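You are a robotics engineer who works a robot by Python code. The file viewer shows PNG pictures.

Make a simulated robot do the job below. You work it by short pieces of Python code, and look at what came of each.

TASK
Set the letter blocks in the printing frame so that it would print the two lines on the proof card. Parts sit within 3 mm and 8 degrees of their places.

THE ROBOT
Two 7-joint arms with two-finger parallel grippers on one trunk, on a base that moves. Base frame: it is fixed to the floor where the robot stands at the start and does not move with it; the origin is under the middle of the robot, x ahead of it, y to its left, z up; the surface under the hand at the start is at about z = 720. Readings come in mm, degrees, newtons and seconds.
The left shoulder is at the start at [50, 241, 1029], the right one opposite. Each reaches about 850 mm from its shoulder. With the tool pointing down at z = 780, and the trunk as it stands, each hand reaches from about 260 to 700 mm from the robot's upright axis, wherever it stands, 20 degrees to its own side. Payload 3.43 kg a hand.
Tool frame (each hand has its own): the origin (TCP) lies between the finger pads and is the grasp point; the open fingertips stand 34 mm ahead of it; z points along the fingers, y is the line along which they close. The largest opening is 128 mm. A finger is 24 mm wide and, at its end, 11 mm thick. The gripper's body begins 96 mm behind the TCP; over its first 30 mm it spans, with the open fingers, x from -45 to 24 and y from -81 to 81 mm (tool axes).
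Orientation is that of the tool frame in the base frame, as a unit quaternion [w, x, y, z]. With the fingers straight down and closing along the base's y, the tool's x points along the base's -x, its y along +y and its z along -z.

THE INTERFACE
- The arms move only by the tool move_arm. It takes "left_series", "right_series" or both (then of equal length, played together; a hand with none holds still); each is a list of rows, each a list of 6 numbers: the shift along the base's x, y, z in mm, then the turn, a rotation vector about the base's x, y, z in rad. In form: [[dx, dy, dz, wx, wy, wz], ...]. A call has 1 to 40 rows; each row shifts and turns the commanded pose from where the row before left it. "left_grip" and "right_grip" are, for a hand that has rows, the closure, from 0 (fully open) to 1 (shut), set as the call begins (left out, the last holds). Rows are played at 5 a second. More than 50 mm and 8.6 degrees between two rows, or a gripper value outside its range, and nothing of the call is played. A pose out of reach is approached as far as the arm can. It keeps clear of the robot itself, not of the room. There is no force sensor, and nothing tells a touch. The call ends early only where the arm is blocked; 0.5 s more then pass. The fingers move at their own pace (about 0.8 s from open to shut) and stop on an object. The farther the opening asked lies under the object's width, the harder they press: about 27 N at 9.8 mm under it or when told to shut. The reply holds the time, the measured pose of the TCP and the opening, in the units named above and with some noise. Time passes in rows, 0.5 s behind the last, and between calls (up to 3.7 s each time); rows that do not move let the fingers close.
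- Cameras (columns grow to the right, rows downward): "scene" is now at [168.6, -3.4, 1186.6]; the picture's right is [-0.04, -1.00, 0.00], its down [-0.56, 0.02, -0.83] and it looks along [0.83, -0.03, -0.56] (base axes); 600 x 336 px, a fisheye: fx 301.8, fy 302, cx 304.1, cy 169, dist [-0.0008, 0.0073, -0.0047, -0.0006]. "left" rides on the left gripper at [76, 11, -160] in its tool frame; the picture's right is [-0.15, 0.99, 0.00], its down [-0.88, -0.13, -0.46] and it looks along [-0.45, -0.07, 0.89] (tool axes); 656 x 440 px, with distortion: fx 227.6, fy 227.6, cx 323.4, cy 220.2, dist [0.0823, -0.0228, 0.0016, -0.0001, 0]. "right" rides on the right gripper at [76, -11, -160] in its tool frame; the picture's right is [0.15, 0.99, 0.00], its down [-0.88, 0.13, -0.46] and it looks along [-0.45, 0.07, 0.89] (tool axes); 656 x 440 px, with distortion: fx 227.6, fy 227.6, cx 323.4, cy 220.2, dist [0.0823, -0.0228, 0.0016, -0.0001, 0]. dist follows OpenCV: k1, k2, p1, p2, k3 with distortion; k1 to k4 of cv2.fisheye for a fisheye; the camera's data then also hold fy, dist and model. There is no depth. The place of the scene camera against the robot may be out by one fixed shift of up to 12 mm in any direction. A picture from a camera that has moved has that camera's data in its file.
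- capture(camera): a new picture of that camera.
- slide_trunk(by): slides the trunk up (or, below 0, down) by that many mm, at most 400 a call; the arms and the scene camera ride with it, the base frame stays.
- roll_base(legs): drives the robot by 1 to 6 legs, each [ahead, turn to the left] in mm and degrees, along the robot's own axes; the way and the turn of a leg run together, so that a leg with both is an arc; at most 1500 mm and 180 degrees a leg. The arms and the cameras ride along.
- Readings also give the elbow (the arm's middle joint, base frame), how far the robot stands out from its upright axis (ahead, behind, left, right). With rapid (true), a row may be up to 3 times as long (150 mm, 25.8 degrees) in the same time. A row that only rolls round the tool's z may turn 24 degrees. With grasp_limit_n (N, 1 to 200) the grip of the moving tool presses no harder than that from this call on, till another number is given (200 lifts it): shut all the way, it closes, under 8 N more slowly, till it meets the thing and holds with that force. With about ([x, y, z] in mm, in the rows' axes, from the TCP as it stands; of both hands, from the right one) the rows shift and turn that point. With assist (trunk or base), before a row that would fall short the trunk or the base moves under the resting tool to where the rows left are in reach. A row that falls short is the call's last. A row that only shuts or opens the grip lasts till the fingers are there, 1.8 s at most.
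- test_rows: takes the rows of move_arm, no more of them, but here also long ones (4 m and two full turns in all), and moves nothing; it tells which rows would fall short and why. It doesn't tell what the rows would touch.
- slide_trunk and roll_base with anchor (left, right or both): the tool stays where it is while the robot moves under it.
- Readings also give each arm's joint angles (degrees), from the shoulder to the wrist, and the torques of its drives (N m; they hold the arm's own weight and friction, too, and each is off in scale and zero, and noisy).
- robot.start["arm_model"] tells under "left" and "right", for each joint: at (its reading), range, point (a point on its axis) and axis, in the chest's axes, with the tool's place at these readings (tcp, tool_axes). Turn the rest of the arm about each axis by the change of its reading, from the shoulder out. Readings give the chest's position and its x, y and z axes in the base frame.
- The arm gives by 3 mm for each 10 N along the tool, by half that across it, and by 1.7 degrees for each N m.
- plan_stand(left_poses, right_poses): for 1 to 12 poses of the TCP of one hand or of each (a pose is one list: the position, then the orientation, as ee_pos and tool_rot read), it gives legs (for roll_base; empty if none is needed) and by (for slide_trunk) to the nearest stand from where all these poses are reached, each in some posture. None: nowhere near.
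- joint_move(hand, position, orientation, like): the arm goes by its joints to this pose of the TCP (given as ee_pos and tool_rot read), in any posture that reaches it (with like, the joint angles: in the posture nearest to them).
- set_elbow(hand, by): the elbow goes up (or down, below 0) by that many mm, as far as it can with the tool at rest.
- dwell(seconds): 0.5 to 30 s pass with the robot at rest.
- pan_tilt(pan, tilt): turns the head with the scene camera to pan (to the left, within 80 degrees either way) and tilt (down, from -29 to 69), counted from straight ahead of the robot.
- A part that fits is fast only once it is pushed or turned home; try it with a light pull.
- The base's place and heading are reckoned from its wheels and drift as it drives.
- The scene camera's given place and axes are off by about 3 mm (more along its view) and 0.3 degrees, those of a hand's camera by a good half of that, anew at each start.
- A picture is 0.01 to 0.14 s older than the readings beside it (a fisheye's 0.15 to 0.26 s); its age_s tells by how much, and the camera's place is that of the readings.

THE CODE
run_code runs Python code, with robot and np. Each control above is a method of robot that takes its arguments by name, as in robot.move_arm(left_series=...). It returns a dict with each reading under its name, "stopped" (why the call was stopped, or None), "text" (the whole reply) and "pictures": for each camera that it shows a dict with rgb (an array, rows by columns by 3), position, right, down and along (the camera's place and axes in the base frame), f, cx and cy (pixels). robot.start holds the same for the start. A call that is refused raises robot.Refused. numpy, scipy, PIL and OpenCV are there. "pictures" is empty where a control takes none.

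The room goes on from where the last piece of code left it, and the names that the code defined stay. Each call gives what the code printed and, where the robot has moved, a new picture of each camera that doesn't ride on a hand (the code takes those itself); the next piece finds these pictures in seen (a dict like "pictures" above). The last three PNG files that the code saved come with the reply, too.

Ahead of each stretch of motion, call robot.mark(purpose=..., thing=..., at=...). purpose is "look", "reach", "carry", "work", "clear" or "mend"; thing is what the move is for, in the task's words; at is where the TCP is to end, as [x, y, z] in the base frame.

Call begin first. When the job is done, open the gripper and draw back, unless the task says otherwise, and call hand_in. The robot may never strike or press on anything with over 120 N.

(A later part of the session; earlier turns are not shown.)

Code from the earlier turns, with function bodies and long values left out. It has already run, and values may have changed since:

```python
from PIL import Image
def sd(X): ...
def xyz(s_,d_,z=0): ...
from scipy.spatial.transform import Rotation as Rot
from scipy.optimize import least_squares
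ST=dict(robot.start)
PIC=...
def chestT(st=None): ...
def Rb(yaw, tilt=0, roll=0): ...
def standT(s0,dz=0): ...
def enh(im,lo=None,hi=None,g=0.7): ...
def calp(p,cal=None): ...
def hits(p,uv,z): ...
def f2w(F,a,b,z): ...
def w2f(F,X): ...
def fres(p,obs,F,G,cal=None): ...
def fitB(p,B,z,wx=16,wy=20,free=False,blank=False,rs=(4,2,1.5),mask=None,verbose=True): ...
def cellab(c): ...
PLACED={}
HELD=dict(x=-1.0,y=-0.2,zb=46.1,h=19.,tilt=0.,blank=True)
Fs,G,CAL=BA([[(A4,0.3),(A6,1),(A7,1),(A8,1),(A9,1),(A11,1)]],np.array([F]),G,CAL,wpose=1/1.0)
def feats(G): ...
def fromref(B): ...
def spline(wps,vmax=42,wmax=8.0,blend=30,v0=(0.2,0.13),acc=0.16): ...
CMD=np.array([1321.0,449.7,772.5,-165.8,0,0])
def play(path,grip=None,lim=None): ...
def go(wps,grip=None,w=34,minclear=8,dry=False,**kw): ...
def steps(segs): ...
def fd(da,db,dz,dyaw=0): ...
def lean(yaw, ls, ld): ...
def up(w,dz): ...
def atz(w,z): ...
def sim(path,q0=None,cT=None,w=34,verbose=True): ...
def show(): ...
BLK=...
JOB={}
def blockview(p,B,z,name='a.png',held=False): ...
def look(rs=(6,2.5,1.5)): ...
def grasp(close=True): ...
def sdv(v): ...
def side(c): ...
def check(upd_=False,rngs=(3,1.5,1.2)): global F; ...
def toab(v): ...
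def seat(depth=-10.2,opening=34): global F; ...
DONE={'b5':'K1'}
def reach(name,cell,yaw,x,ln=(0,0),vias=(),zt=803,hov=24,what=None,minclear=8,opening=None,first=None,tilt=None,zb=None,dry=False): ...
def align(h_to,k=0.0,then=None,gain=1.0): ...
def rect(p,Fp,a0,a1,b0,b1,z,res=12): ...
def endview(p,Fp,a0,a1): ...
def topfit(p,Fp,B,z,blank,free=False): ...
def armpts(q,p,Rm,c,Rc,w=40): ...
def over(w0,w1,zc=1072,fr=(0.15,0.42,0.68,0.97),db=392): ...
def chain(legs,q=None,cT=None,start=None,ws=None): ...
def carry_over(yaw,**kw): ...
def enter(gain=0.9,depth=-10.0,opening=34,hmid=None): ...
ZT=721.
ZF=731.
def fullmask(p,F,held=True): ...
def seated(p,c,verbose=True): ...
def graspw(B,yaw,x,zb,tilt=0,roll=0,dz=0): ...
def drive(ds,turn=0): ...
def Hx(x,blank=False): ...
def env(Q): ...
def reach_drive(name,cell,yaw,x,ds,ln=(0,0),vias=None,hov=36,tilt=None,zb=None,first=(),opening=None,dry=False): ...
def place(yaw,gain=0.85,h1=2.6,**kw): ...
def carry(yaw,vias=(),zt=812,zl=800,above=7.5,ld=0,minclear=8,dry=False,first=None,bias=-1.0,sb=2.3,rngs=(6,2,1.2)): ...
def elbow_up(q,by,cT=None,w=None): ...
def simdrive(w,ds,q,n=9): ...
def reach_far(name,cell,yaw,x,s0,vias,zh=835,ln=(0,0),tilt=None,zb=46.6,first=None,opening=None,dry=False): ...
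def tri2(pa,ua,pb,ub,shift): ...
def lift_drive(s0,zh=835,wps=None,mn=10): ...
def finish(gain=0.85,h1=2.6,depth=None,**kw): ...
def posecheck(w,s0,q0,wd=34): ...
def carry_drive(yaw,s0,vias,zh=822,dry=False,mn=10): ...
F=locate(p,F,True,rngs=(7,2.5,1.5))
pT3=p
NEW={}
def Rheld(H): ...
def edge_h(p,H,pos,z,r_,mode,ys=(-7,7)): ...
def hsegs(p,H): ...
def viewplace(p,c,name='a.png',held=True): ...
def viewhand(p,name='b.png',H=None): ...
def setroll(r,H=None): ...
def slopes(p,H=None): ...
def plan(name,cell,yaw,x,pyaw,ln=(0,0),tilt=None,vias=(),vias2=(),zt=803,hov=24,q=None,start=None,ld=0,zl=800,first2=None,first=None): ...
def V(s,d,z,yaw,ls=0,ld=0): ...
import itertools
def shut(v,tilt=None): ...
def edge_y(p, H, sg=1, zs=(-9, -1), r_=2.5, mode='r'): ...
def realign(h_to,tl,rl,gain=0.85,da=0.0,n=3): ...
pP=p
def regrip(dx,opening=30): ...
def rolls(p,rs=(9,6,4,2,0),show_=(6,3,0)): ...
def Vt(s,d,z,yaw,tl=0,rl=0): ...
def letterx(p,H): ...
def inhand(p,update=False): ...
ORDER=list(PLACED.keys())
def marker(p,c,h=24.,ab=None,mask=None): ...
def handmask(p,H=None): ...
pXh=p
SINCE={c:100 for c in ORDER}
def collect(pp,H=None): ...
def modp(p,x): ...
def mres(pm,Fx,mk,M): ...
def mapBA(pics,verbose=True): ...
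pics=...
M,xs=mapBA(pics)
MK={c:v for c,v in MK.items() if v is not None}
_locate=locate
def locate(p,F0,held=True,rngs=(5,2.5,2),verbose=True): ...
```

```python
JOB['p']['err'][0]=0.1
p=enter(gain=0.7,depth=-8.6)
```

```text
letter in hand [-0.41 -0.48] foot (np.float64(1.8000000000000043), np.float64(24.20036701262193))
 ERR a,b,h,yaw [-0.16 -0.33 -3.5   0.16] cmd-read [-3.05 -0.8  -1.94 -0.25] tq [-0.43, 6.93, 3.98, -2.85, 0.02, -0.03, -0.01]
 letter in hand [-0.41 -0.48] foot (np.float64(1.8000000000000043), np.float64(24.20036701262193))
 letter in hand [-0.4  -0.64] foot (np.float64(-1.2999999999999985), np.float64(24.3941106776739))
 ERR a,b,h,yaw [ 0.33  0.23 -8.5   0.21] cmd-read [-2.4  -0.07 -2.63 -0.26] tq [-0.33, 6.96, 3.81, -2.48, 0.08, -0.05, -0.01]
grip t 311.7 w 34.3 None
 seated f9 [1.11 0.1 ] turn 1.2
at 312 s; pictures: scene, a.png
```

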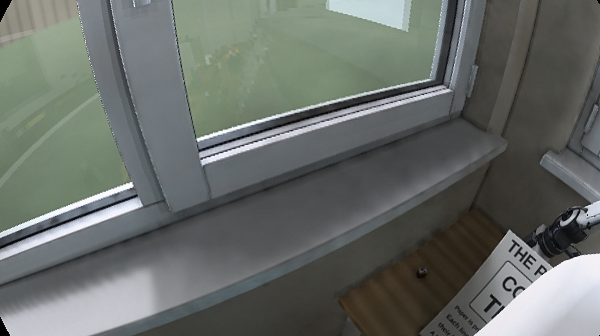

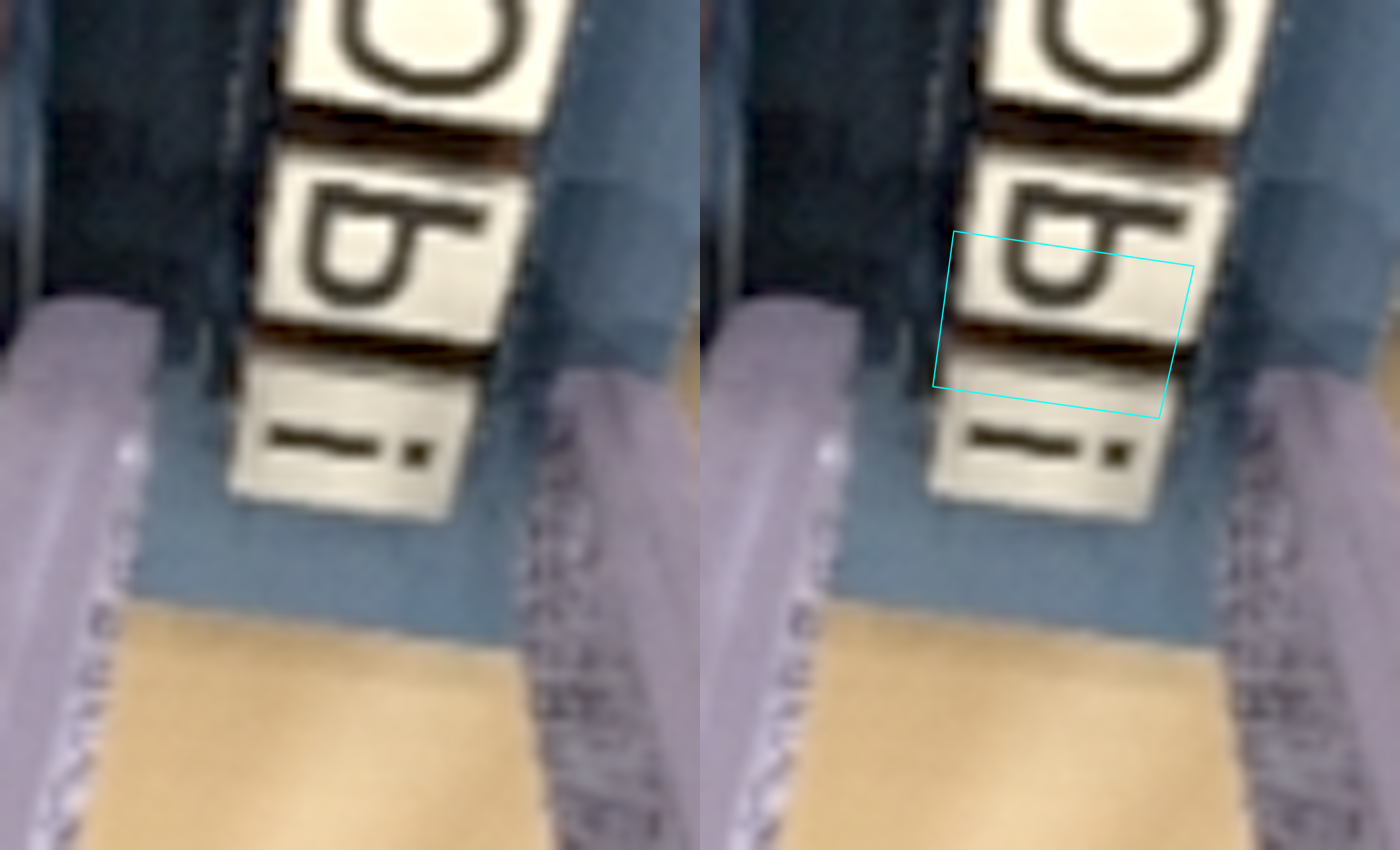

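```python
pXs=p;print(CMD,ST['right_joint angles'])
x=fitB(pP,fromref(BLK['N2']),745,15,20,rs=(6,3,2));print(x,pP['F'],NEW['N2'],pT3['F'])
BLK['N2']=(1555.3,232.5,-32.6)
B=fromref(BLK['N2']);print(B);s0=sd(chestT()[0])[0]
for yaw,q7 in ((-33,-125),(-213,55)):
    res=[]
    for ls,ld in itertools.product((-4,-6,-8,-10,-12,-14,-16),(-12,-8,-4,0,4,8,12)):
        tl,rl=lean(yaw,ls,ld);cls=[]
        for dz in (0,26):
            g=graspw(B,B[2]+180*round((yaw-B[2])/180),3.5,46.6,tl,rl);g[:3]+=sdv(-Rb(*g[3:])[:,2])*dz
            q,ok,cl,mm,el=posecheck(g,s0,[46,86,-87,98,-100,48,q7]);cls.append(cl)
        res.append((min(cls)[0],ls,ld,round(tl,1),round(rl,1),min(cls)[1:],ok,mm))
    res.sort(reverse=True);print(yaw)
    for r in res[:8]: print('  ',r)
```

```text
[1398.09  383.21  777.6  -345.73  -18.11    0.  ] [52.1, 105.7, -116.4, 83.6, -21.5, 26.1, 88.9]
block [1556.26  230.31  -32.8    14.91   19.75] n 18 res 0.2
[1556.26  230.31  -32.8    14.91   19.75] [1323.73  422.32   14.  ] [1556.25  229.16  -32.5 ] [1323.05  422.03   14.09]
[1555.36  229.28  -32.22]
-33
   (19.8, -10, -12, np.float64(-14.8), np.float64(4.5), ('card', 'hand'), True, (28.7, 4))
   (16.5, -10, -8, np.float64(-12.6), np.float64(1.2), ('card', 'hand'), True, (30.9, 4))
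   (15.1, -8, -8, np.float64(-11.0), np.float64(2.3), ('sill', 'wrist'), True, (32.1, 4))
   (14.0, -8, -12, np.float64(-13.2), np.float64(5.7), ('sill', 'wrist'), True, (30.0, 4))
   (12.5, -12, -12, np.float64(-16.4), np.float64(3.4), ('card', 'hand'), True, (27.6, 4))
   (12.1, -12, -8, np.float64(-14.3), np.float64(0.1), ('card', 'hand'), True, (29.8, 4))
   (11.7, -8, -4, np.float64(-8.9), np.float64(-1.0), ('card', 'hand'), True, (34.8, 4))
   (9.2, -6, 0, np.float64(-5.0), np.float64(-3.3), ('card', 'hand'), True, (39.2, 4))
-213
   (3.3, -12, 12, np.float64(3.6), np.float64(16.4), ('card', 'fore'), True, (45.6, 4))
   (2.7, -8, 12, np.float64(0.1), np.float64(14.3), ('sill', 'hand'), True, (47.9, 4))
   (1.5, -10, 12, np.float64(1.8), np.float64(15.3), ('sill', 'hand'), True, (46.7, 4))
   (0.8, -10, 8, np.float64(4.1), np.float64(12.0), ('sill', 'hand'), True, (42.5, 4))
   (0.7, -10, 4, np.float64(6.3), np.float64(8.7), ('sill', 'hand'), True, (38.7, 4))
   (0.4, -12, 8, np.float64(5.8), np.float64(13.1), ('card', 'fore'), True, (41.4, 4))
   (-0.4, -6, 12, np.float64(-1.6), np.float64(13.2), ('wall', 'hand'), True, (49.2, 4))
   (-0.8, -16, -12, np.float64(19.6), np.float64(-1.2), ('card', 'hand'), True, (21.4, 5))
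at 312 s; pictures: none, as the robot has not moved
```

```python
res=[];yaw=B[2]
for tl,rl in itertools.product((-10,-12,-13,-14,-15,-16,-18),(0,1,2,3,4)):
    cls=[]
    for dz in (0,26):
        g=graspw(B,yaw,6,46.6,tl,rl);g[:3]+=sdv(-Rb(*g[3:])[:,2])*dz
        q,ok,cl,mm,el=posecheck(g,s0,[46,86,-87,98,-100,48,-125]);cls.append(cl)
    res.append((min(cls)[0],tl,rl,cls,mm,q.round()))
res.sort(key=lambda r:-r[0])
for r in res[:12]: print(r)
```

```text
(20.3, -14, 3, [(21.0, 'card', 'hand'), (20.3, 'card', 'hand')], (29.9, 4), array([  46.,   90.,  -87.,  114., -128.,   51., -106.]))
(19.7, -14, 4, [(19.7, 'sill', 'wrist'), (22.3, 'card', 'hand')], (29.8, 4), array([  46.,   89.,  -87.,  114., -128.,   53., -105.]))
(19.5, -15, 4, [(23.4, 'sill', 'wrist'), (19.5, 'card', 'hand')], (29.0, 4), array([  46.,   89.,  -87.,  115., -130.,   52., -103.]))
(18.6, -13, 3, [(18.6, 'sill', 'wrist'), (22.8, 'sill', 'wrist')], (30.7, 4), array([  47.,   89.,  -87.,  113., -125.,   51., -108.]))
(18.3, -13, 2, [(18.3, 'card', 'hand'), (21.5, 'card', 'hand')], (30.9, 4), array([  46.,   90.,  -87.,  113., -125.,   50., -109.]))
(18.2, -14, 2, [(18.2, 'card', 'hand'), (18.4, 'card', 'hand')], (30.1, 4), array([  46.,   90.,  -87.,  114., -127.,   49., -107.]))
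(17.7, -12, 2, [(17.7, 'sill', 'wrist'), (21.9, 'sill', 'wrist')], (31.7, 4), array([  47.,   90.,  -87.,  112., -123.,   50., -111.]))
(17.3, -15, 3, [(21.0, 'card', 'hand'), (17.3, 'card', 'hand')], (29.1, 4), array([  46.,   90.,  -88.,  115., -130.,   50., -104.]))
(16.8, -16, 4, [(21.2, 'card', 'hand'), (16.8, 'card', 'hand')], (28.2, 4), array([  46.,   90.,  -88.,  116., -133.,   52., -101.]))
(15.9, -13, 4, [(15.9, 'sill', 'wrist'), (20.0, 'sill', 'wrist')], (30.6, 4), array([  47.,   89.,  -87.,  113., -126.,   53., -107.]))
(15.7, -12, 1, [(15.7, 'card', 'hand'), (22.7, 'card', 'hand')], (31.9, 4), array([  47.,   90.,  -87.,  112., -122.,   49., -112.]))
(15.4, -13, 1, [(15.4, 'card', 'hand'), (19.6, 'card', 'hand')], (31.1, 4), array([  46.,   91.,  -87.,  113., -124.,   48., -110.]))
at 312 s; pictures: none, as the robot has not moved
```

```python
tlN=(-13.5,2.5)
g=graspw(B,yaw,6,46.6,*tlN);hv=g.copy();hv[:3]+=sdv(-Rb(*g[3:])[:,2])*26;print(g.round(1),hv.round(1),sdv(-Rb(*g[3:])[:,2]))
for yw in (-95,-80,-65,-50):
    res=[]
    for s_,d_,ls,ld in itertools.product((1545,1553,1561),(230,260),(-6,-8,-10,-12),(0,-5,-10)):
        w=np.array(V(s_,d_,793,yw,ls,ld));q,ok,cl,mm,el=posecheck(w,s0,[46,86,-87,108,-115,48,-(yw+140)]);res.append((cl[0],s_,d_,ls,ld,cl[1:]))
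    res.sort(reverse=True);print(yw,res[:5])
```

```text
[1555.1  227.6  768.2  -32.2  -13.5    2.5] [1550.6  223.4  793.4  -32.2  -13.5    2.5] [-0.17 -0.16  0.97]
-95 [(21.3, 1561, 260, -12, 0, ('card', 'hand')), (21.2, 1561, 260, -12, -5, ('card', 'hand')), (20.5, 1545, 260, -6, 0, ('card', 'hand')), (20.0, 1553, 260, -8, 0, ('sill', 'flange')), (19.8, 1561, 260, -12, -10, ('card', 'hand'))]
-80 [(23.0, 1561, 230, -12, -10, ('sill', 'wrist')), (21.4, 1561, 230, -12, -5, ('card', 'hand')), (21.3, 1553, 230, -10, -10, ('card', 'hand')), (20.2, 1553, 230, -8, 0, ('sill', 'flange')), (19.6, 1561, 230, -12, 0, ('card', 'hand'))]
-65 [(24.5, 1561, 260, -12, 0, ('card', 'hand')), (21.3, 1553, 260, -10, 0, ('card', 'hand')), (20.9, 1553, 260, -12, 0, ('card', 'hand')), (20.4, 1561, 230, -12, -10, ('card', 'hand')), (20.1, 1545, 260, -6, 0, ('card', 'hand'))]
-50 [(21.2, 1561, 260, -12, -10, ('card', 'hand')), (20.2, 1545, 260, -6, -5, ('sill', 'wrist')), (20.1, 1561, 230, -12, 0, ('card', 'hand')), (19.8, 1553, 260, -8, -5, ('sill', 'flange')), (19.8, 1553, 230, -8, 0, ('sill', 'flange'))]
at 312 s; pictures: none, as the robot has not moved
```

```python
f1=up(CMD,28);f1[:2]+=sdv(-Rb(*CMD[3:])[:,2])[:2]*14
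E1=V(1545,350,805,-92,-7,0)
legA=[f1,Vt(1412,386,808,-305,-3),Vt(1432,388,808,-225,0),V(1490,378,806,-130,-3),E1]
legB=[V(1554,300,799,-72,-9.5,-1),V(1553,250,795,-50,-10,-5.5)]
q,w=chain([legA,legB+[hv],[g]])
for sv in (1553,):
    legC=[up(hv,2),V(1553,252,800,-50,-10,-5.5),V(1554,300,803,-72,-9.5,-1),V(1540,360,808,-92,-7,0),V(1420,410,814,-135,0,0)]
    Xc=sd(f2w(F,*cellab('b3'),0));tg=graspw(Xc,F[2]-180,6,46.6,*tlN,dz=G[0]+7-ZT);print(tg.round(1))
    chain([legC+[atz(tg,813),tg],[up(tg,-16)]],q=q,start=g,ws=[20,20])
```

```text
sim rows 37 ok True clear (21.6, 'sill', 'hand', 26) end (24.3, 'sill', 'flange') limit (30.2, 3, 0) q [  48.   93.  -86.   85.  -82.   46. -100.] elb [1284.  285. 1219.]
 sim rows 12 ok True clear (17.8, 'card', 'hand', 8) end (20.9, 'card', 'hand') limit (30.4, 4, 12) q [  46.   90.  -87.  114. -126.   50. -107.] elb [1294.  285. 1208.]
 sim rows 3 ok True clear (19.6, 'card', 'hand', 3) end (19.6, 'card', 'hand') limit (30.4, 4, 0) q [  45.   87.  -88.  109. -128.   47. -107.] elb [1307.  283. 1194.]
[1283.6  459.7  794.  -165.7  -13.5    2.5]
 sim rows 23 ok True clear (17.9, 'card', 'hand', 4) end (26.9, 'sill', 'wrist') limit (31.3, 4, 2) q [  39.  102. -105.   70.  -59.   46.  -60.] elb [1248.  282. 1251.]
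 sim rows 2 ok True clear (26.9, 'sill', 'wrist', 0) end (27.0, 'sill', 'wrist') limit (39.7, 3, 2) q [  39.   99. -107.   67.  -57.   44.  -61.] elb [1257.  284. 1239.]
at 312 s; pictures: none, as the robot has not moved
```

```python
legA[0]=up(f1,2)
robot.mark(purpose="reach",thing="letter block N",at=xyz(*g[:3]).tolist())
go(legA)
p=reach('N2','b3',-32,6,tilt=tlN,vias=legB,zt=790,first=[],hov=26,zb=45.8)
Image.fromarray(enh(p['f32'])).resize((1312,880),Image.BICUBIC).save('b.png');pN=p
```

```text
sim rows 37 ok True clear (21.6, 'sill', 'hand', 26) end (24.3, 'sill', 'flange') limit (30.2, 3, 0) q [  48.   93.  -86.   85.  -82.   46. -100.] elb [1284.  285. 1219.]
 t 319.4 at [1547.8  350.4  808.9  -92.1    0.1   -7.1] w 34.3 q [43.2, 92.6, -80.3, 84.9, -82.4, 46.4, -99.1] elb [1286.  287. 1220.] chest [1235. -267. 1221.] clear 20.5 ('sill', 'flange')
 sim rows 12 ok True clear (17.9, 'card', 'hand', 8) end (21.0, 'card', 'hand') limit (30.5, 4, 12) q [  41.   90.  -82.  113. -126.   50. -107.] elb [1295.  285. 1207.]
 t 322.3 at [1552.   225.   796.2  -32.7  -14.1    2.2] w 34.3 q [38.8, 90.1, -79.4, 113.7, -126.4, 49.9, -107.3] elb [1295.  288. 1206.] chest [1235. -267. 1221.] clear 20.8 ('card', 'hand')
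block [1554.7   231.32  -33.34   15.54   19.68] n 20 res 0.23
 block vs hand [-3.89 -2.58] yaw -0.5 cmd-read [-2.06 -3.49 -2.46  0.59]
at 322 s; pictures: scene, a.png, b.png
```

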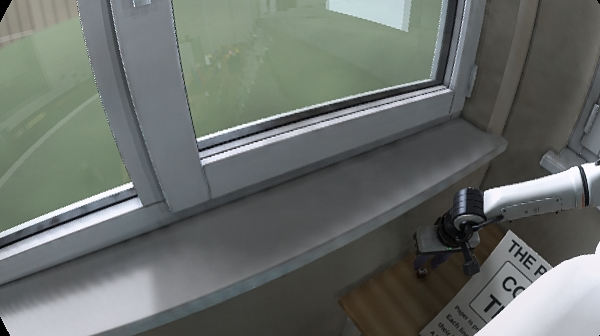

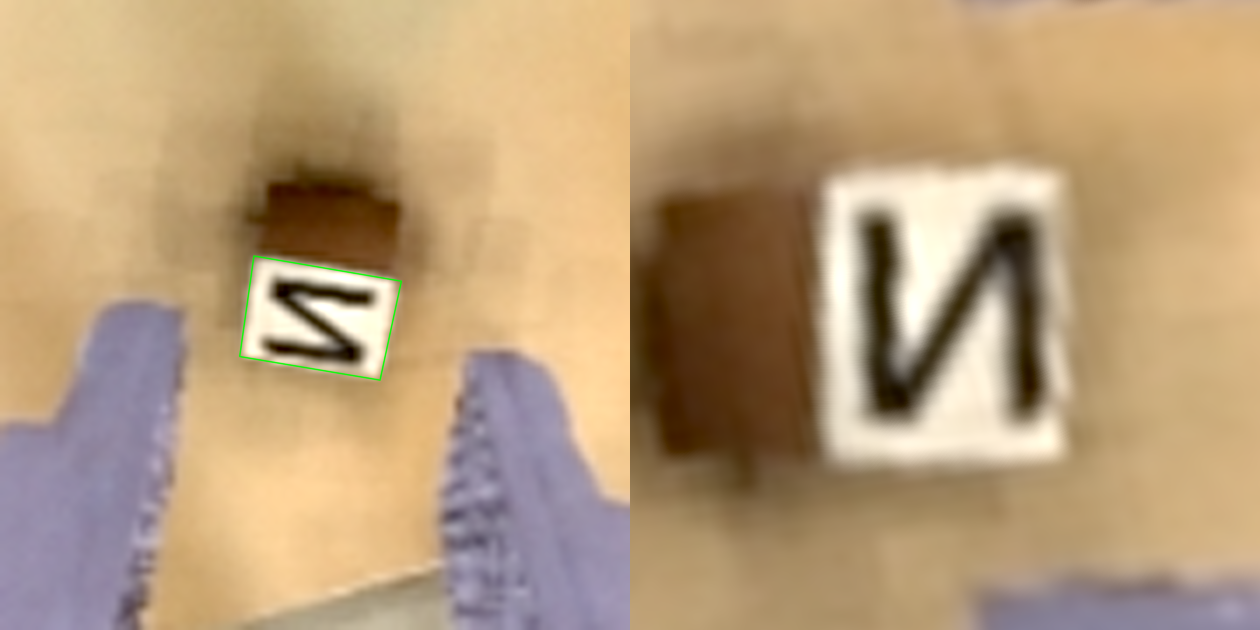

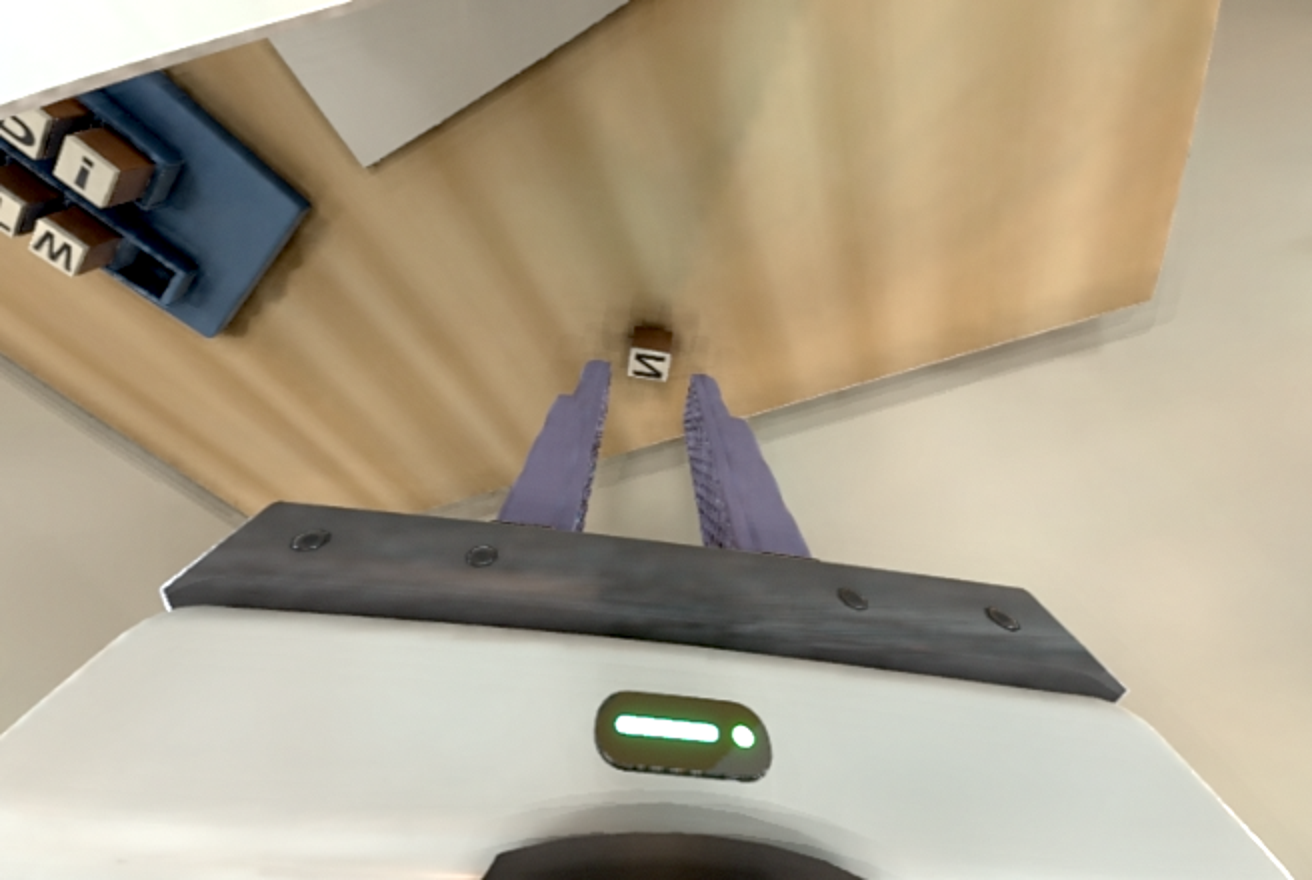

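```python
ok=grasp()
if ok:
    p=JOB['ph'];setroll(0.);l=letterx(p,HELD);print(l);HELD['x']+=l[0]*0.95+0.2;print(letterx(p,HELD),edge_h(p,HELD,7.5,0,1.8,'r+'),HELD);viewhand(p)
```

```text
sim rows 4 ok True clear (20.6, 'card', 'hand', 4) end (20.6, 'card', 'hand') limit (30.5, 4, 0) q [  37.   86.  -81.  109. -128.   48. -106.] elb [1305.  283. 1192.]
 t 323.3 at [1556.4  228.   772.4  -33.8  -14.     2.1] w 34.3 q [37.3, 86.7, -80.4, 109.3, -128.2, 47.9, -105.9] elb [1306.  280. 1192.] chest [1235. -267. 1221.] clear 21.7 ('sill', 'wrist')
block [1555.09  231.06  -32.71   15.     19.52] n 15 res 0.15
 foot in tool [12.84  1.05 48.3 ]
grip t 325.1 w 19.7 None
 in hand: far top -1.20 (8) near top 0.10 (44) foot -1.80 (2) -> -0.10
 slopes near,far,foot [(0.6, 42), (-1.7, 6), (0.0, 1)]
 held {'x': np.float64(12.735219733070354), 'y': np.float64(0.6930195738292603), 'zb': 48.295379442433344, 'h': 24.0, 'tilt': 13.894722813359229, 'blank': False, 'roll': -2.074180828865429}
(np.float64(-0.695434921626941), np.float64(-0.46358351424939986))
(np.float64(-0.5208141359262606), np.float64(-0.45489299054654253)) (np.float64(1.8000000000000043), np.float64(3.5059251390402664)) {'x': np.float64(12.27455655752476), 'y': np.float64(-0.0), 'zb': 48.295379442433344, 'h': 24.0, 'tilt': 13.894722813359229, 'blank': False, 'roll': 0.0}
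at 325 s; pictures: scene, a.png, b.png
```

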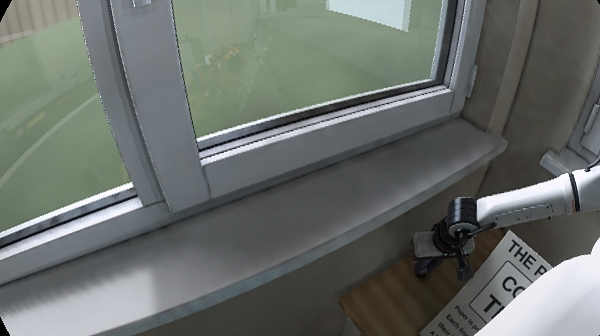

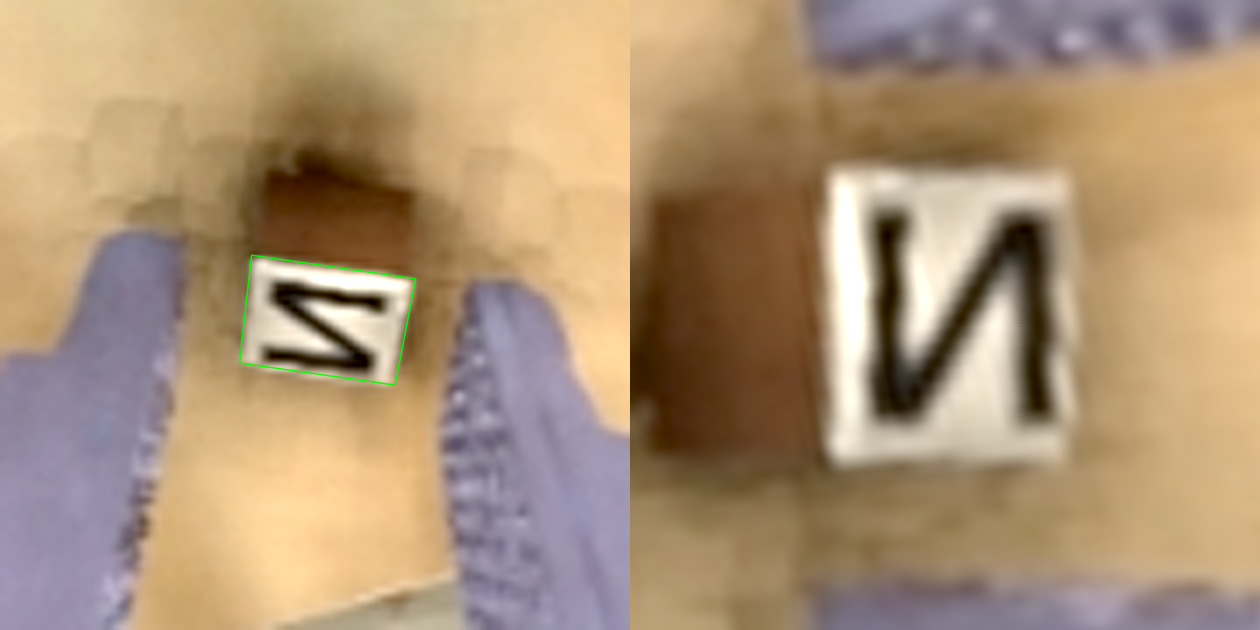

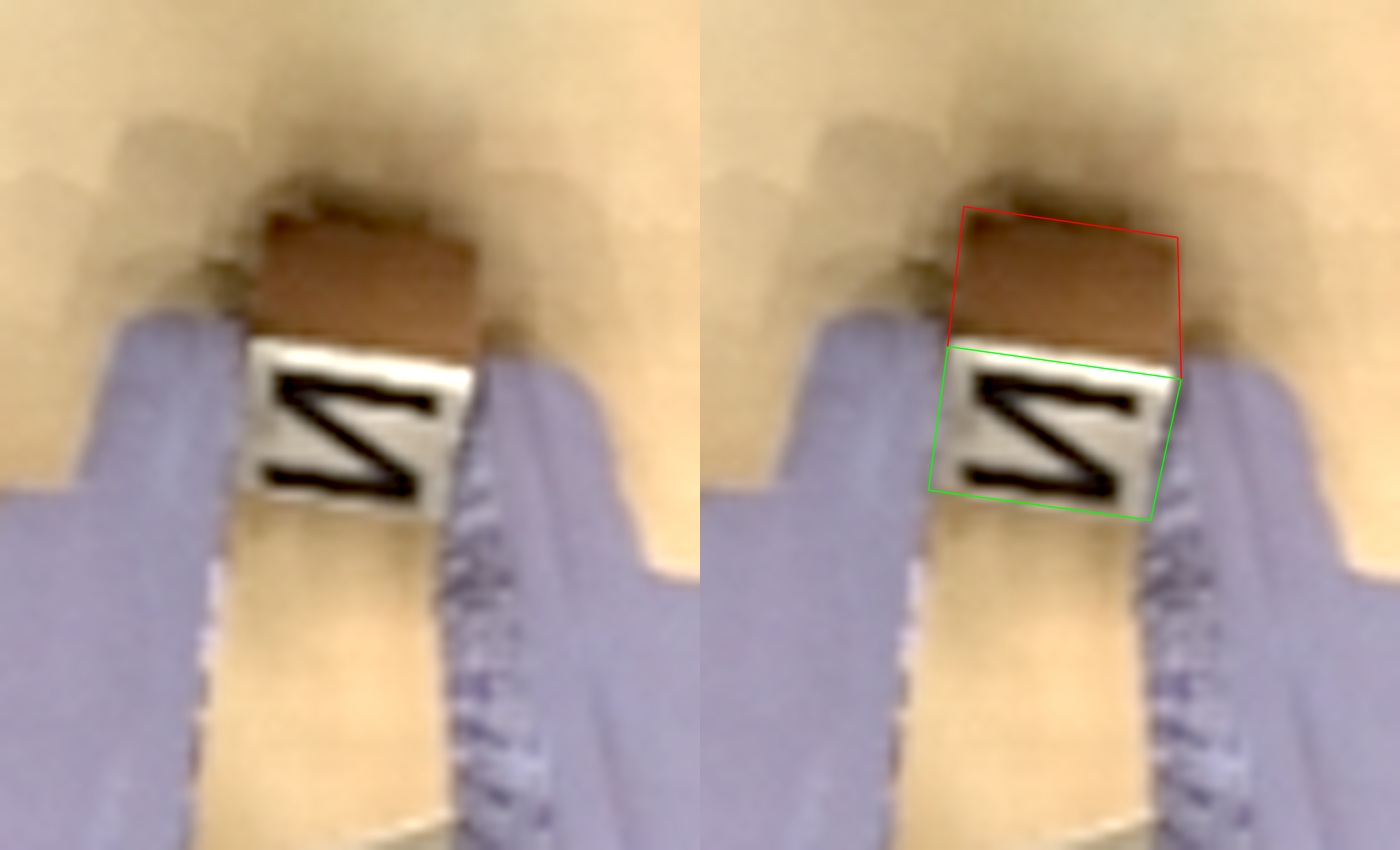

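```python
HELD['x']-=0.1;HELD['lx']=letterx(p,HELD)[0];setroll(-0.7)
f1=CMD.copy();f1[:3]+=sdv(-Rb(*CMD[3:])[:,2])*28
legC=[V(1553,252,800,-50,-10,-5.5),V(1554,300,803,-72,-9.5,-1),V(1540,360,810,-92,-7,0),V(1420,415,816,-135,0,0)]
p=carry(-166,first=[f1],vias=legC,zt=815,above=7,sb=2.5,bias=0,minclear=14)
```

```text
sim rows 23 ok True clear (17.2, 'card', 'hand', 3) end (34.4, 'sill', 'wrist') limit (31.1, 4, 2) q [ 30. 103. -99.  73. -58.  42. -58.] elb [1252.  281. 1262.]
 t 330.2 at [1279.6  459.8  800.6 -165.8  -14.6    0.3] w 19.6 q [29.9, 102.6, -98.0, 73.1, -60.9, 42.5, -56.2] elb [1255.  284. 1262.] chest [1235. -267. 1222.] clear 36.3 ('sill', 'wrist')
frame [1323.85  423.89   14.23] dz,tilts [0.1  0.02 0.07] n [ 3 21] marks 6 res 0.09
 letter in hand [-0.39 -0.52] foot (np.float64(-0.09999999999999742), np.float64(14.785308794929508))
 ERR a,b,h,yaw [-2.31  2.19  9.72  0.03] cmd-read [-1.76 -1.9  -2.63  0.04] tq [0.77, 10.3, 2.31, -4.65, -0.11, 0.14, -0.07]
at 330 s; pictures: scene, a.png
```

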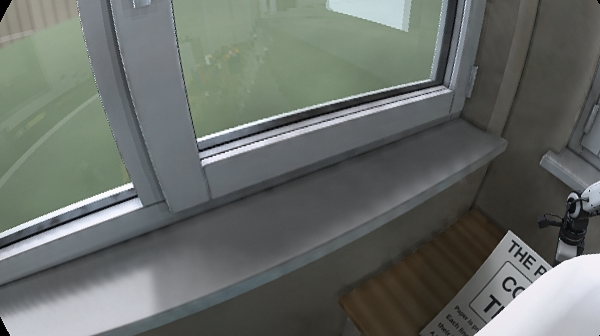

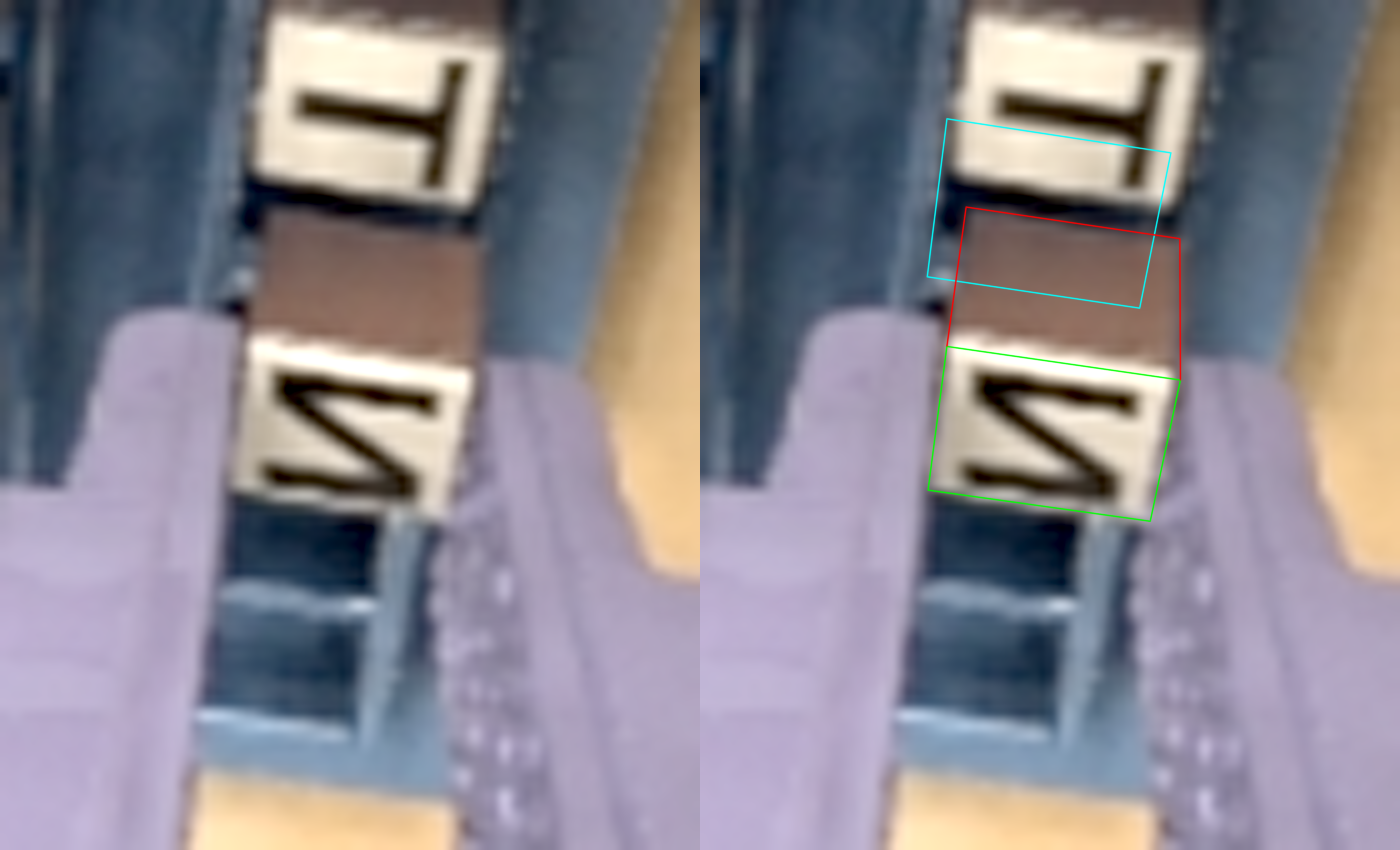

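```python
p=align(4.0,gain=0.85)
if abs(p['err'][:2]).max()>1.2: p=align(min(2.2,p['err'][2]),gain=0.75)
```

```text
letter in hand [-0.45 -0.52] foot (np.float64(1.8000000000000043), np.float64(21.348623654010876))
 ERR a,b,h,yaw [0.94 0.27 4.66 0.04] cmd-read [-3.25 -1.98 -3.63  0.01] tq [0.09, 10.52, 2.67, -4.53, -0.22, 0.17, -0.04]
at 331 s; pictures: scene, a.png
```

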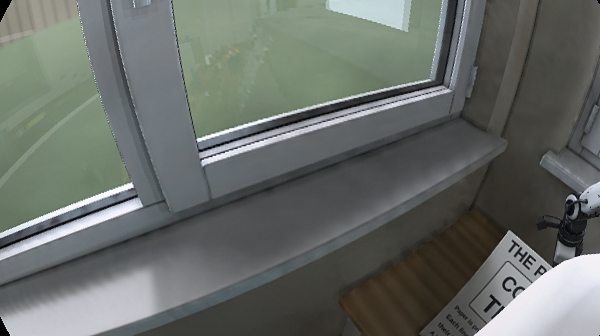

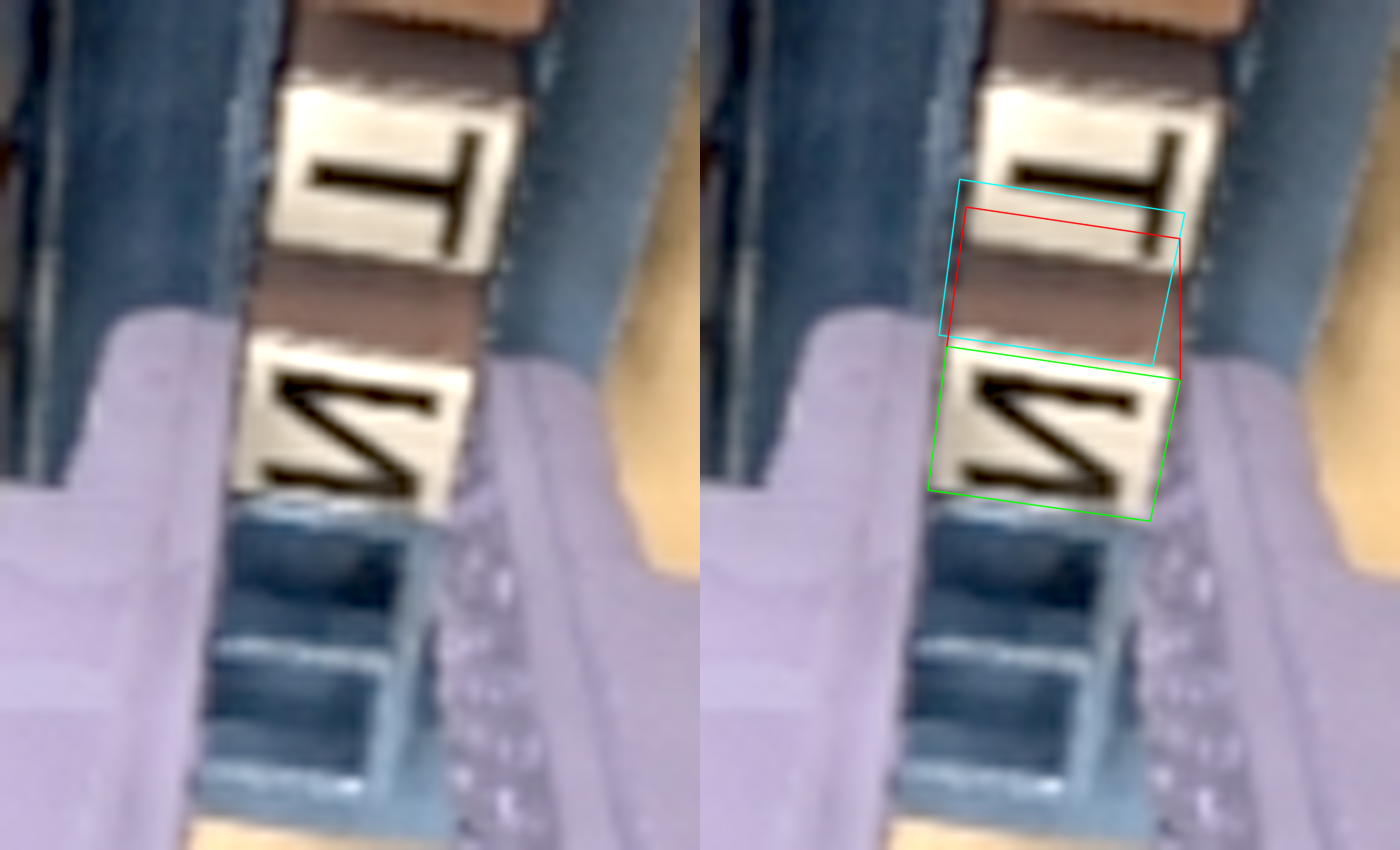

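```python
p=enter(gain=0.55,depth=-8.7)
```

```text
letter in hand [-0.41 -0.51] foot (np.float64(-1.799999999999999), np.float64(19.155469105435177))
 ERR a,b,h,yaw [-1.1  -0.4  -5.69 -0.03] cmd-read [-2.92 -1.78 -1.89  0.11] tq [0.04, 10.56, 2.31, -4.21, -0.27, 0.07, -0.01]
 letter in hand [-0.41 -0.51] foot (np.float64(-1.799999999999999), np.float64(19.155469105435177))
 letter in hand [-0.43 -0.58] foot (np.float64(0.7000000000000033), np.float64(1.5161556724667937))
 ERR a,b,h,yaw [-0.54 -0.48 -7.89  0.07] cmd-read [-2.91 -0.22 -2.35 -0.07] tq [0.16, 10.31, 2.48, -4.57, -0.25, 0.12, -0.01]
grip t 333.3 w 34.7 None
 seated b3 [-0.38 -0.15] turn -0.8
at 333 s; pictures: scene, a.png
```

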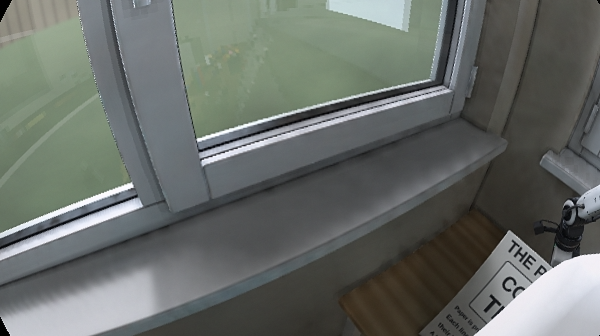

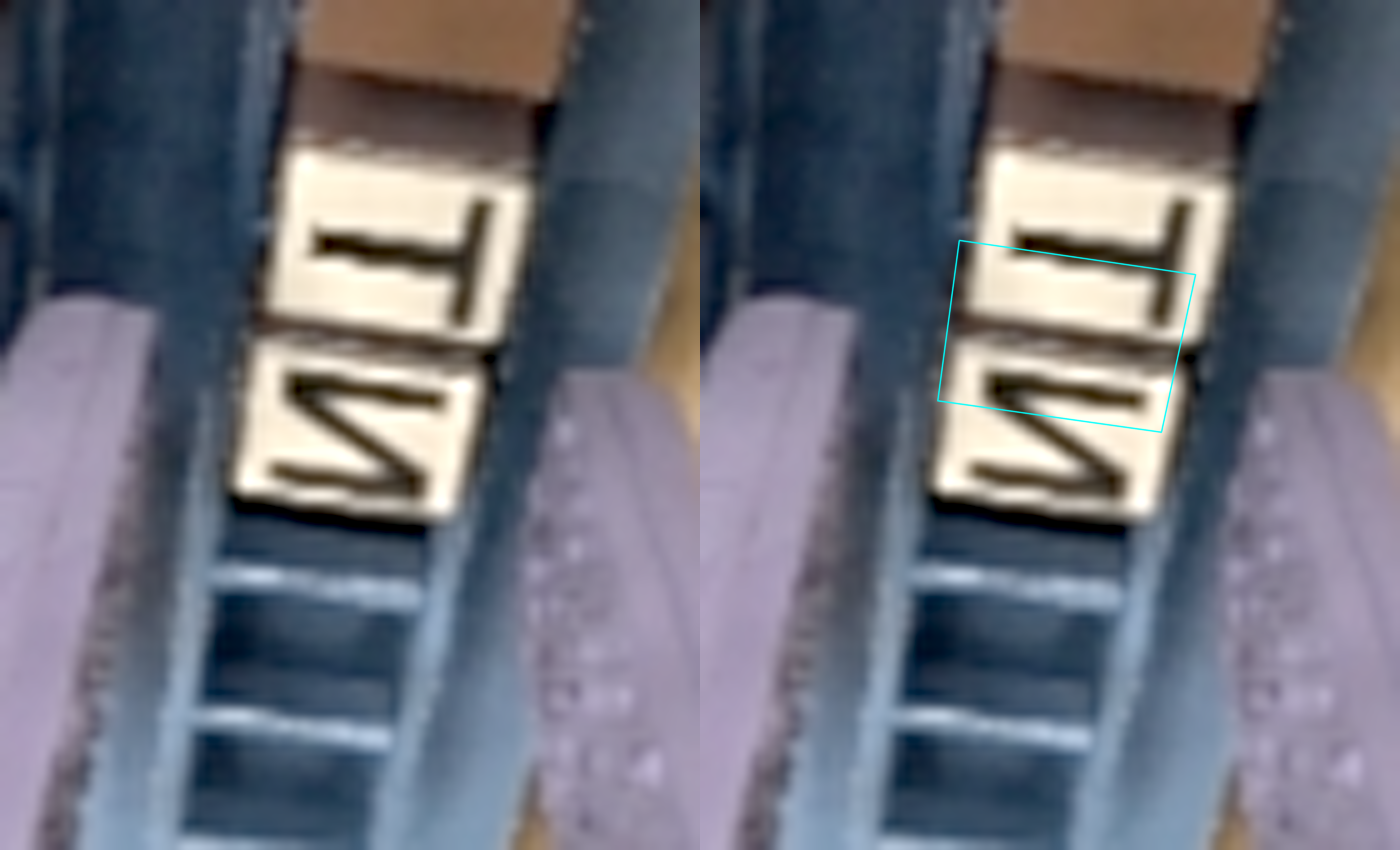

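```python
pNs=p;B=fromref(BLK['U']);print(B,F)
x=fitB(PIC[112],np.array(BLK['U'],float),745,15,20,rs=(6,3,2));print(PIC[112]['cur'],x)
for s0_ in (900,920,940):
    for tl in (0,-6,-10,-14):
        o=[]
        for dz in (0,26):
            g=graspw(B,B[2]-360,3.5,46.6,tl,0);g[:3]+=sdv(-Rb(*g[3:])[:,2])*dz
            q,ok,cl,mm,el=posecheck(g,s0_,[19,84,-79,136,-144,58,95]);o.append((ok,cl,mm))
        Xc=sd(f2w(F,*cellab('b2'),0));tg=graspw(Xc,F[2]-180,3.5,46.6,tl,0,dz=ZF-ZT)
        q2,ok,cl,mm,el=posecheck(tg,s0_,[42,68,-57,46,-93,69,-40])
        print(s0_,tl,o,q.round(),'| b2',ok,cl,mm,q2.round())
```

```text
[1049.79   66.23  146.71] [1324.24  422.82   14.21]
block [1047.51   67.78  146.5    15.2    19.96] n 20 res 0.18
[1120.79   60.84  794.31 -174.32   -0.28   -0.14] [1047.51   67.78  146.5    15.2    19.96]
900 0 [(True, (18.4, 'card', 'hand'), (6.2, 4)), (True, (30.7, 'card', 'hand'), (1.8, 4))] [  17.   92.  -80.  142. -146.   56.  102.] | b2 False (18.2, 'sill', 'wrist') (11.7, 4) [  48.   56.  -37.   14. -111.   72.  -65.]
900 -6 [(True, (18.2, 'card', 'hand'), (9.6, 4)), (True, (29.1, 'card', 'hand'), (5.8, 4))] [  20.   92.  -78.  138. -131.   54.   91.] | b2 False (24.9, 'sill', 'wrist') (15.0, 4) [  48.   55.  -35.   17. -121.   76.  -60.]
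900 -10 [(True, (18.1, 'card', 'hand'), (12.4, 4)), (True, (28.1, 'card', 'hand'), (9.0, 4))] [  22.   92.  -76.  135. -121.   54.   84.] | b2 False (29.7, 'sill', 'wrist') (15.0, 4) [  50.   54.  -39.   17. -122.   78.  -58.]
900 -14 [(True, (18.1, 'card', 'hand'), (15.5, 4)), (True, (27.0, 'card', 'hand'), (12.5, 4))] [  24.   91.  -75.  131. -112.   56.   77.] | b2 False (34.4, 'sill', 'wrist') (15.0, 4) [  52.   53.  -44.   17. -123.   80.  -55.]
920 0 [(True, (18.4, 'card', 'hand'), (4.8, 4)), (True, (30.7, 'card', 'hand'), (0.2, 4))] [  14.   93.  -82.  144. -152.   54.  106.] | b2 True (18.1, 'sill', 'wrist') (14.9, 4) [ 47.  60. -56.  17. -91.  70. -64.]
920 -6 [(True, (18.2, 'card', 'hand'), (7.9, 4)), (True, (29.1, 'card', 'hand'), (3.9, 4))] [  18.   94.  -80.  140. -135.   51.   94.] | b2 False (25.1, 'sill', 'wrist') (10.0, 4) [  51.   56.  -49.   12. -107.   73.  -63.]
920 -10 [(True, (18.1, 'card', 'hand'), (10.4, 4)), (True, (28.1, 'card', 'hand'), (6.9, 4))] [  20.   94.  -78.  137. -125.   51.   86.] | b2 False (29.7, 'sill', 'wrist') (15.0, 4) [  48.   55.  -36.   17. -123.   78.  -59.]
920 -14 [(True, (18.1, 'card', 'hand'), (13.4, 4)), (True, (27.0, 'card', 'hand'), (10.2, 4))] [  22.   93.  -77.  134. -115.   53.   79.] | b2 False (34.4, 'sill', 'wrist') (15.0, 4) [  50.   54.  -41.   17. -124.   79.  -57.]
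940 0 [(True, (18.4, 'card', 'hand'), (3.6, 4)), (False, (30.7, 'card', 'hand'), (0.0, 4))] [   6.   95.  -79.  144. -157.   51.  109.] | b2 True (17.7, 'sill', 'wrist') (27.9, 4) [ 39.  68. -55.  30. -87.  68. -59.]
940 -6 [(True, (18.2, 'card', 'hand'), (6.4, 4)), (True, (29.1, 'card', 'hand'), (2.2, 4))] [  15.   96.  -82.  142. -141.   49.   97.] | b2 True (24.9, 'sill', 'wrist') (18.5, 4) [ 47.  61. -58.  20. -95.  72. -60.]
940 -10 [(True, (18.1, 'card', 'hand'), (8.8, 4)), (True, (28.1, 'card', 'hand'), (5.1, 4))] [  17.   96.  -80.  139. -130.   49.   89.] | b2 False (30.0, 'sill', 'wrist') (5.5, 4) [  54.   54.  -61.    8. -101.   74.  -64.]
940 -14 [(True, (18.1, 'card', 'hand'), (11.5, 4)), (True, (27.0, 'card', 'hand'), (8.2, 4))] [  19.   95.  -79.  136. -119.   50.   81.] | b2 False (34.4, 'sill', 'wrist') (13.5, 4) [  49.   55.  -40.   15. -123.   79.  -58.]
at 333 s; pictures: none, as the robot has not moved
```

```python
BLK['U']=(1048.5,68,146.5);B=fromref(BLK['U'])
f1=up(CMD,28);f1[:2]+=sdv(-Rb(*CMD[3:])[:,2])[:2]*10
legA=[f1,Vt(1335,405,885,-170,-3),Vt(1440,372,1082,-180),Vt(1492,215,1082,-195)]
ds=-375
q=go(legA,dry=True);simdrive(legA[-1],ds,q,25)
h1=np.array(legA[-1],float);h1[:2]+=sdv(chestT()[1][:,0])[:2]*ds
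g=graspw(B,B[2]-360,3.5,46.6);hv=up(g,24)
for s0_ in (848,860,872):
    h2=h1+[s0_-860,0,0,0,0,0]
    q2,w=chain([[Vt(h2[0]+20,140,1040,-203),Vt(1150,68,865,-213),atz(hv+[25,0,0,0,0,0],803),hv],[g]],q=q,cT=standT(s0_),start=h2)
```

```text
sim rows 17 ok True clear (24.1, 'sill', 'hand', 3) end (38.9, 'wall', 'hand') limit (3.6, 2, 17) q [ 16. 143. -36. 122. -46.  59.   8.] elb [1230.  169. 1459.]
every row is in reach
 drive worst (38.9, 'wall', 'hand', 1492)
 sim rows 14 ok True clear (29.1, 'card', 'hand', 14) end (29.1, 'card', 'hand') limit (0.0, 2, 5) q [ -64.  120.   -0.  137. -144.   39.  126.] elb [1042.  240. 1272.]
 sim rows 3 ok False clear (17.8, 'card', 'hand', 3) end (17.8, 'card', 'hand') limit (0.0, 1, 1) q [ -66.  113.    2.  133. -139.   38.  114.] elb [1010.  258. 1252.]
 sim rows 14 ok True clear (29.1, 'card', 'hand', 14) end (29.1, 'card', 'hand') limit (0.0, 2, 5) q [ -64.  118.   -2.  138. -146.   40.  126.] elb [1043.  247. 1267.]
 sim rows 3 ok False clear (17.8, 'card', 'hand', 3) end (17.8, 'card', 'hand') limit (0.0, 1, 1) q [ -66.  107.    2.  134. -140.   42.  111.] elb [ 996.  268. 1241.]
 sim rows 14 ok True clear (29.1, 'card', 'hand', 14) end (29.1, 'card', 'hand') limit (0.0, 2, 5) q [ -64.  115.   -3.  139. -149.   42.  126.] elb [1043.  253. 1262.]
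 sim rows 3 ok False clear (17.8, 'card', 'hand', 3) end (17.8, 'card', 'hand') limit (0.0, 1, 1) q [ -66.  101.    2.  136. -142.   45.  107.] elb [ 978.  276. 1228.]
at 333 s; pictures: scene
```

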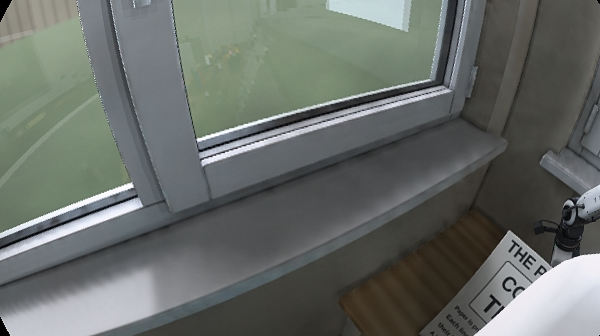

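```python
for A_ in [Vt(1470,385,1050,-180),Vt(1480,400,900,-172)]:
  legA=[f1,Vt(1345,410,850,-168,-3),A_]
  q=go(legA,dry=True);simdrive(legA[-1],ds,q,25)
  h1=np.array(legA[-1],float);h1[:2]+=sdv(chestT()[1][:,0])[:2]*ds
  for sm in (1200,1230):
    pre=[] if A_[2]>1000 else [Vt(sm-30,375,1082,-182)]
    q2,w=chain([pre+[Vt(sm,185,1084,-198),Vt(sm-25,68,870,-213),atz(hv+[30,0,0,0,0,0],803),hv],[g]],q=q,cT=standT(860),start=h1)
```

```text
sim rows 13 ok True clear (28.7, 'sill', 'hand', 3) end (65.9, 'wall', 'hand') limit (22.9, 2, 13) q [ 26. 124. -51.  91. -58.  71. -27.] elb [1221.  240. 1372.]
every row is in reach
 drive worst (65.9, 'wall', 'hand', 1470)
 sim rows 19 ok True clear (29.1, 'card', 'hand', 19) end (29.1, 'card', 'hand') limit (0.3, 2, 13) q [ -64.  118.   -2.  138. -147.   40.  127.] elb [1045.  246. 1268.]
 sim rows 3 ok False clear (17.8, 'card', 'hand', 3) end (17.8, 'card', 'hand') limit (0.0, 1, 1) q [ -66.  107.    2.  134. -140.   42.  111.] elb [ 996.  268. 1241.]
 sim rows 20 ok True clear (29.1, 'card', 'hand', 20) end (29.1, 'card', 'hand') limit (0.5, 2, 14) q [ -64.  119.   -2.  138. -147.   40.  127.] elb [1046.  245. 1268.]
 sim rows 3 ok False clear (17.8, 'card', 'hand', 3) end (17.8, 'card', 'hand') limit (0.0, 1, 1) q [ -66.  107.    2.  134. -140.   42.  111.] elb [ 996.  268. 1241.]
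 sim rows 11 ok True clear (17.6, 'sill', 'hand', 11) end (17.7, 'sill', 'hand') limit (33.6, 2, 5) q [ 30. 106. -66.  85. -70.  59. -32.] elb [1251.  277. 1287.]
every row is in reach
 drive worst (17.7, 'sill', 'hand', 1480)
 sim rows 22 ok True clear (29.1, 'card', 'hand', 22) end (29.1, 'card', 'hand') limit (0.0, 1, 21) q [ -66.  103.    7.  138. -139.   50.  108.] elb [ 976.  274. 1232.]
 sim rows 3 ok False clear (17.8, 'card', 'hand', 3) end (17.8, 'card', 'hand') limit (0.0, 1, 0) q [ -66.  107.    2.  134. -140.   42.  111.] elb [ 996.  268. 1241.]
 sim rows 23 ok True clear (29.1, 'card', 'hand', 23) end (29.1, 'card', 'hand') limit (0.0, 6, 10) q [ -21.   86.  -32.  138. -137.   61.   94.] elb [ 908.  280. 1187.]
 sim rows 3 ok True clear (17.8, 'card', 'hand', 3) end (17.8, 'card', 'hand') limit (6.1, 4, 0) q [ -21.   81.  -33.  134. -139.   62.   91.] elb [ 898.  275. 1159.]
at 333 s; pictures: scene
```

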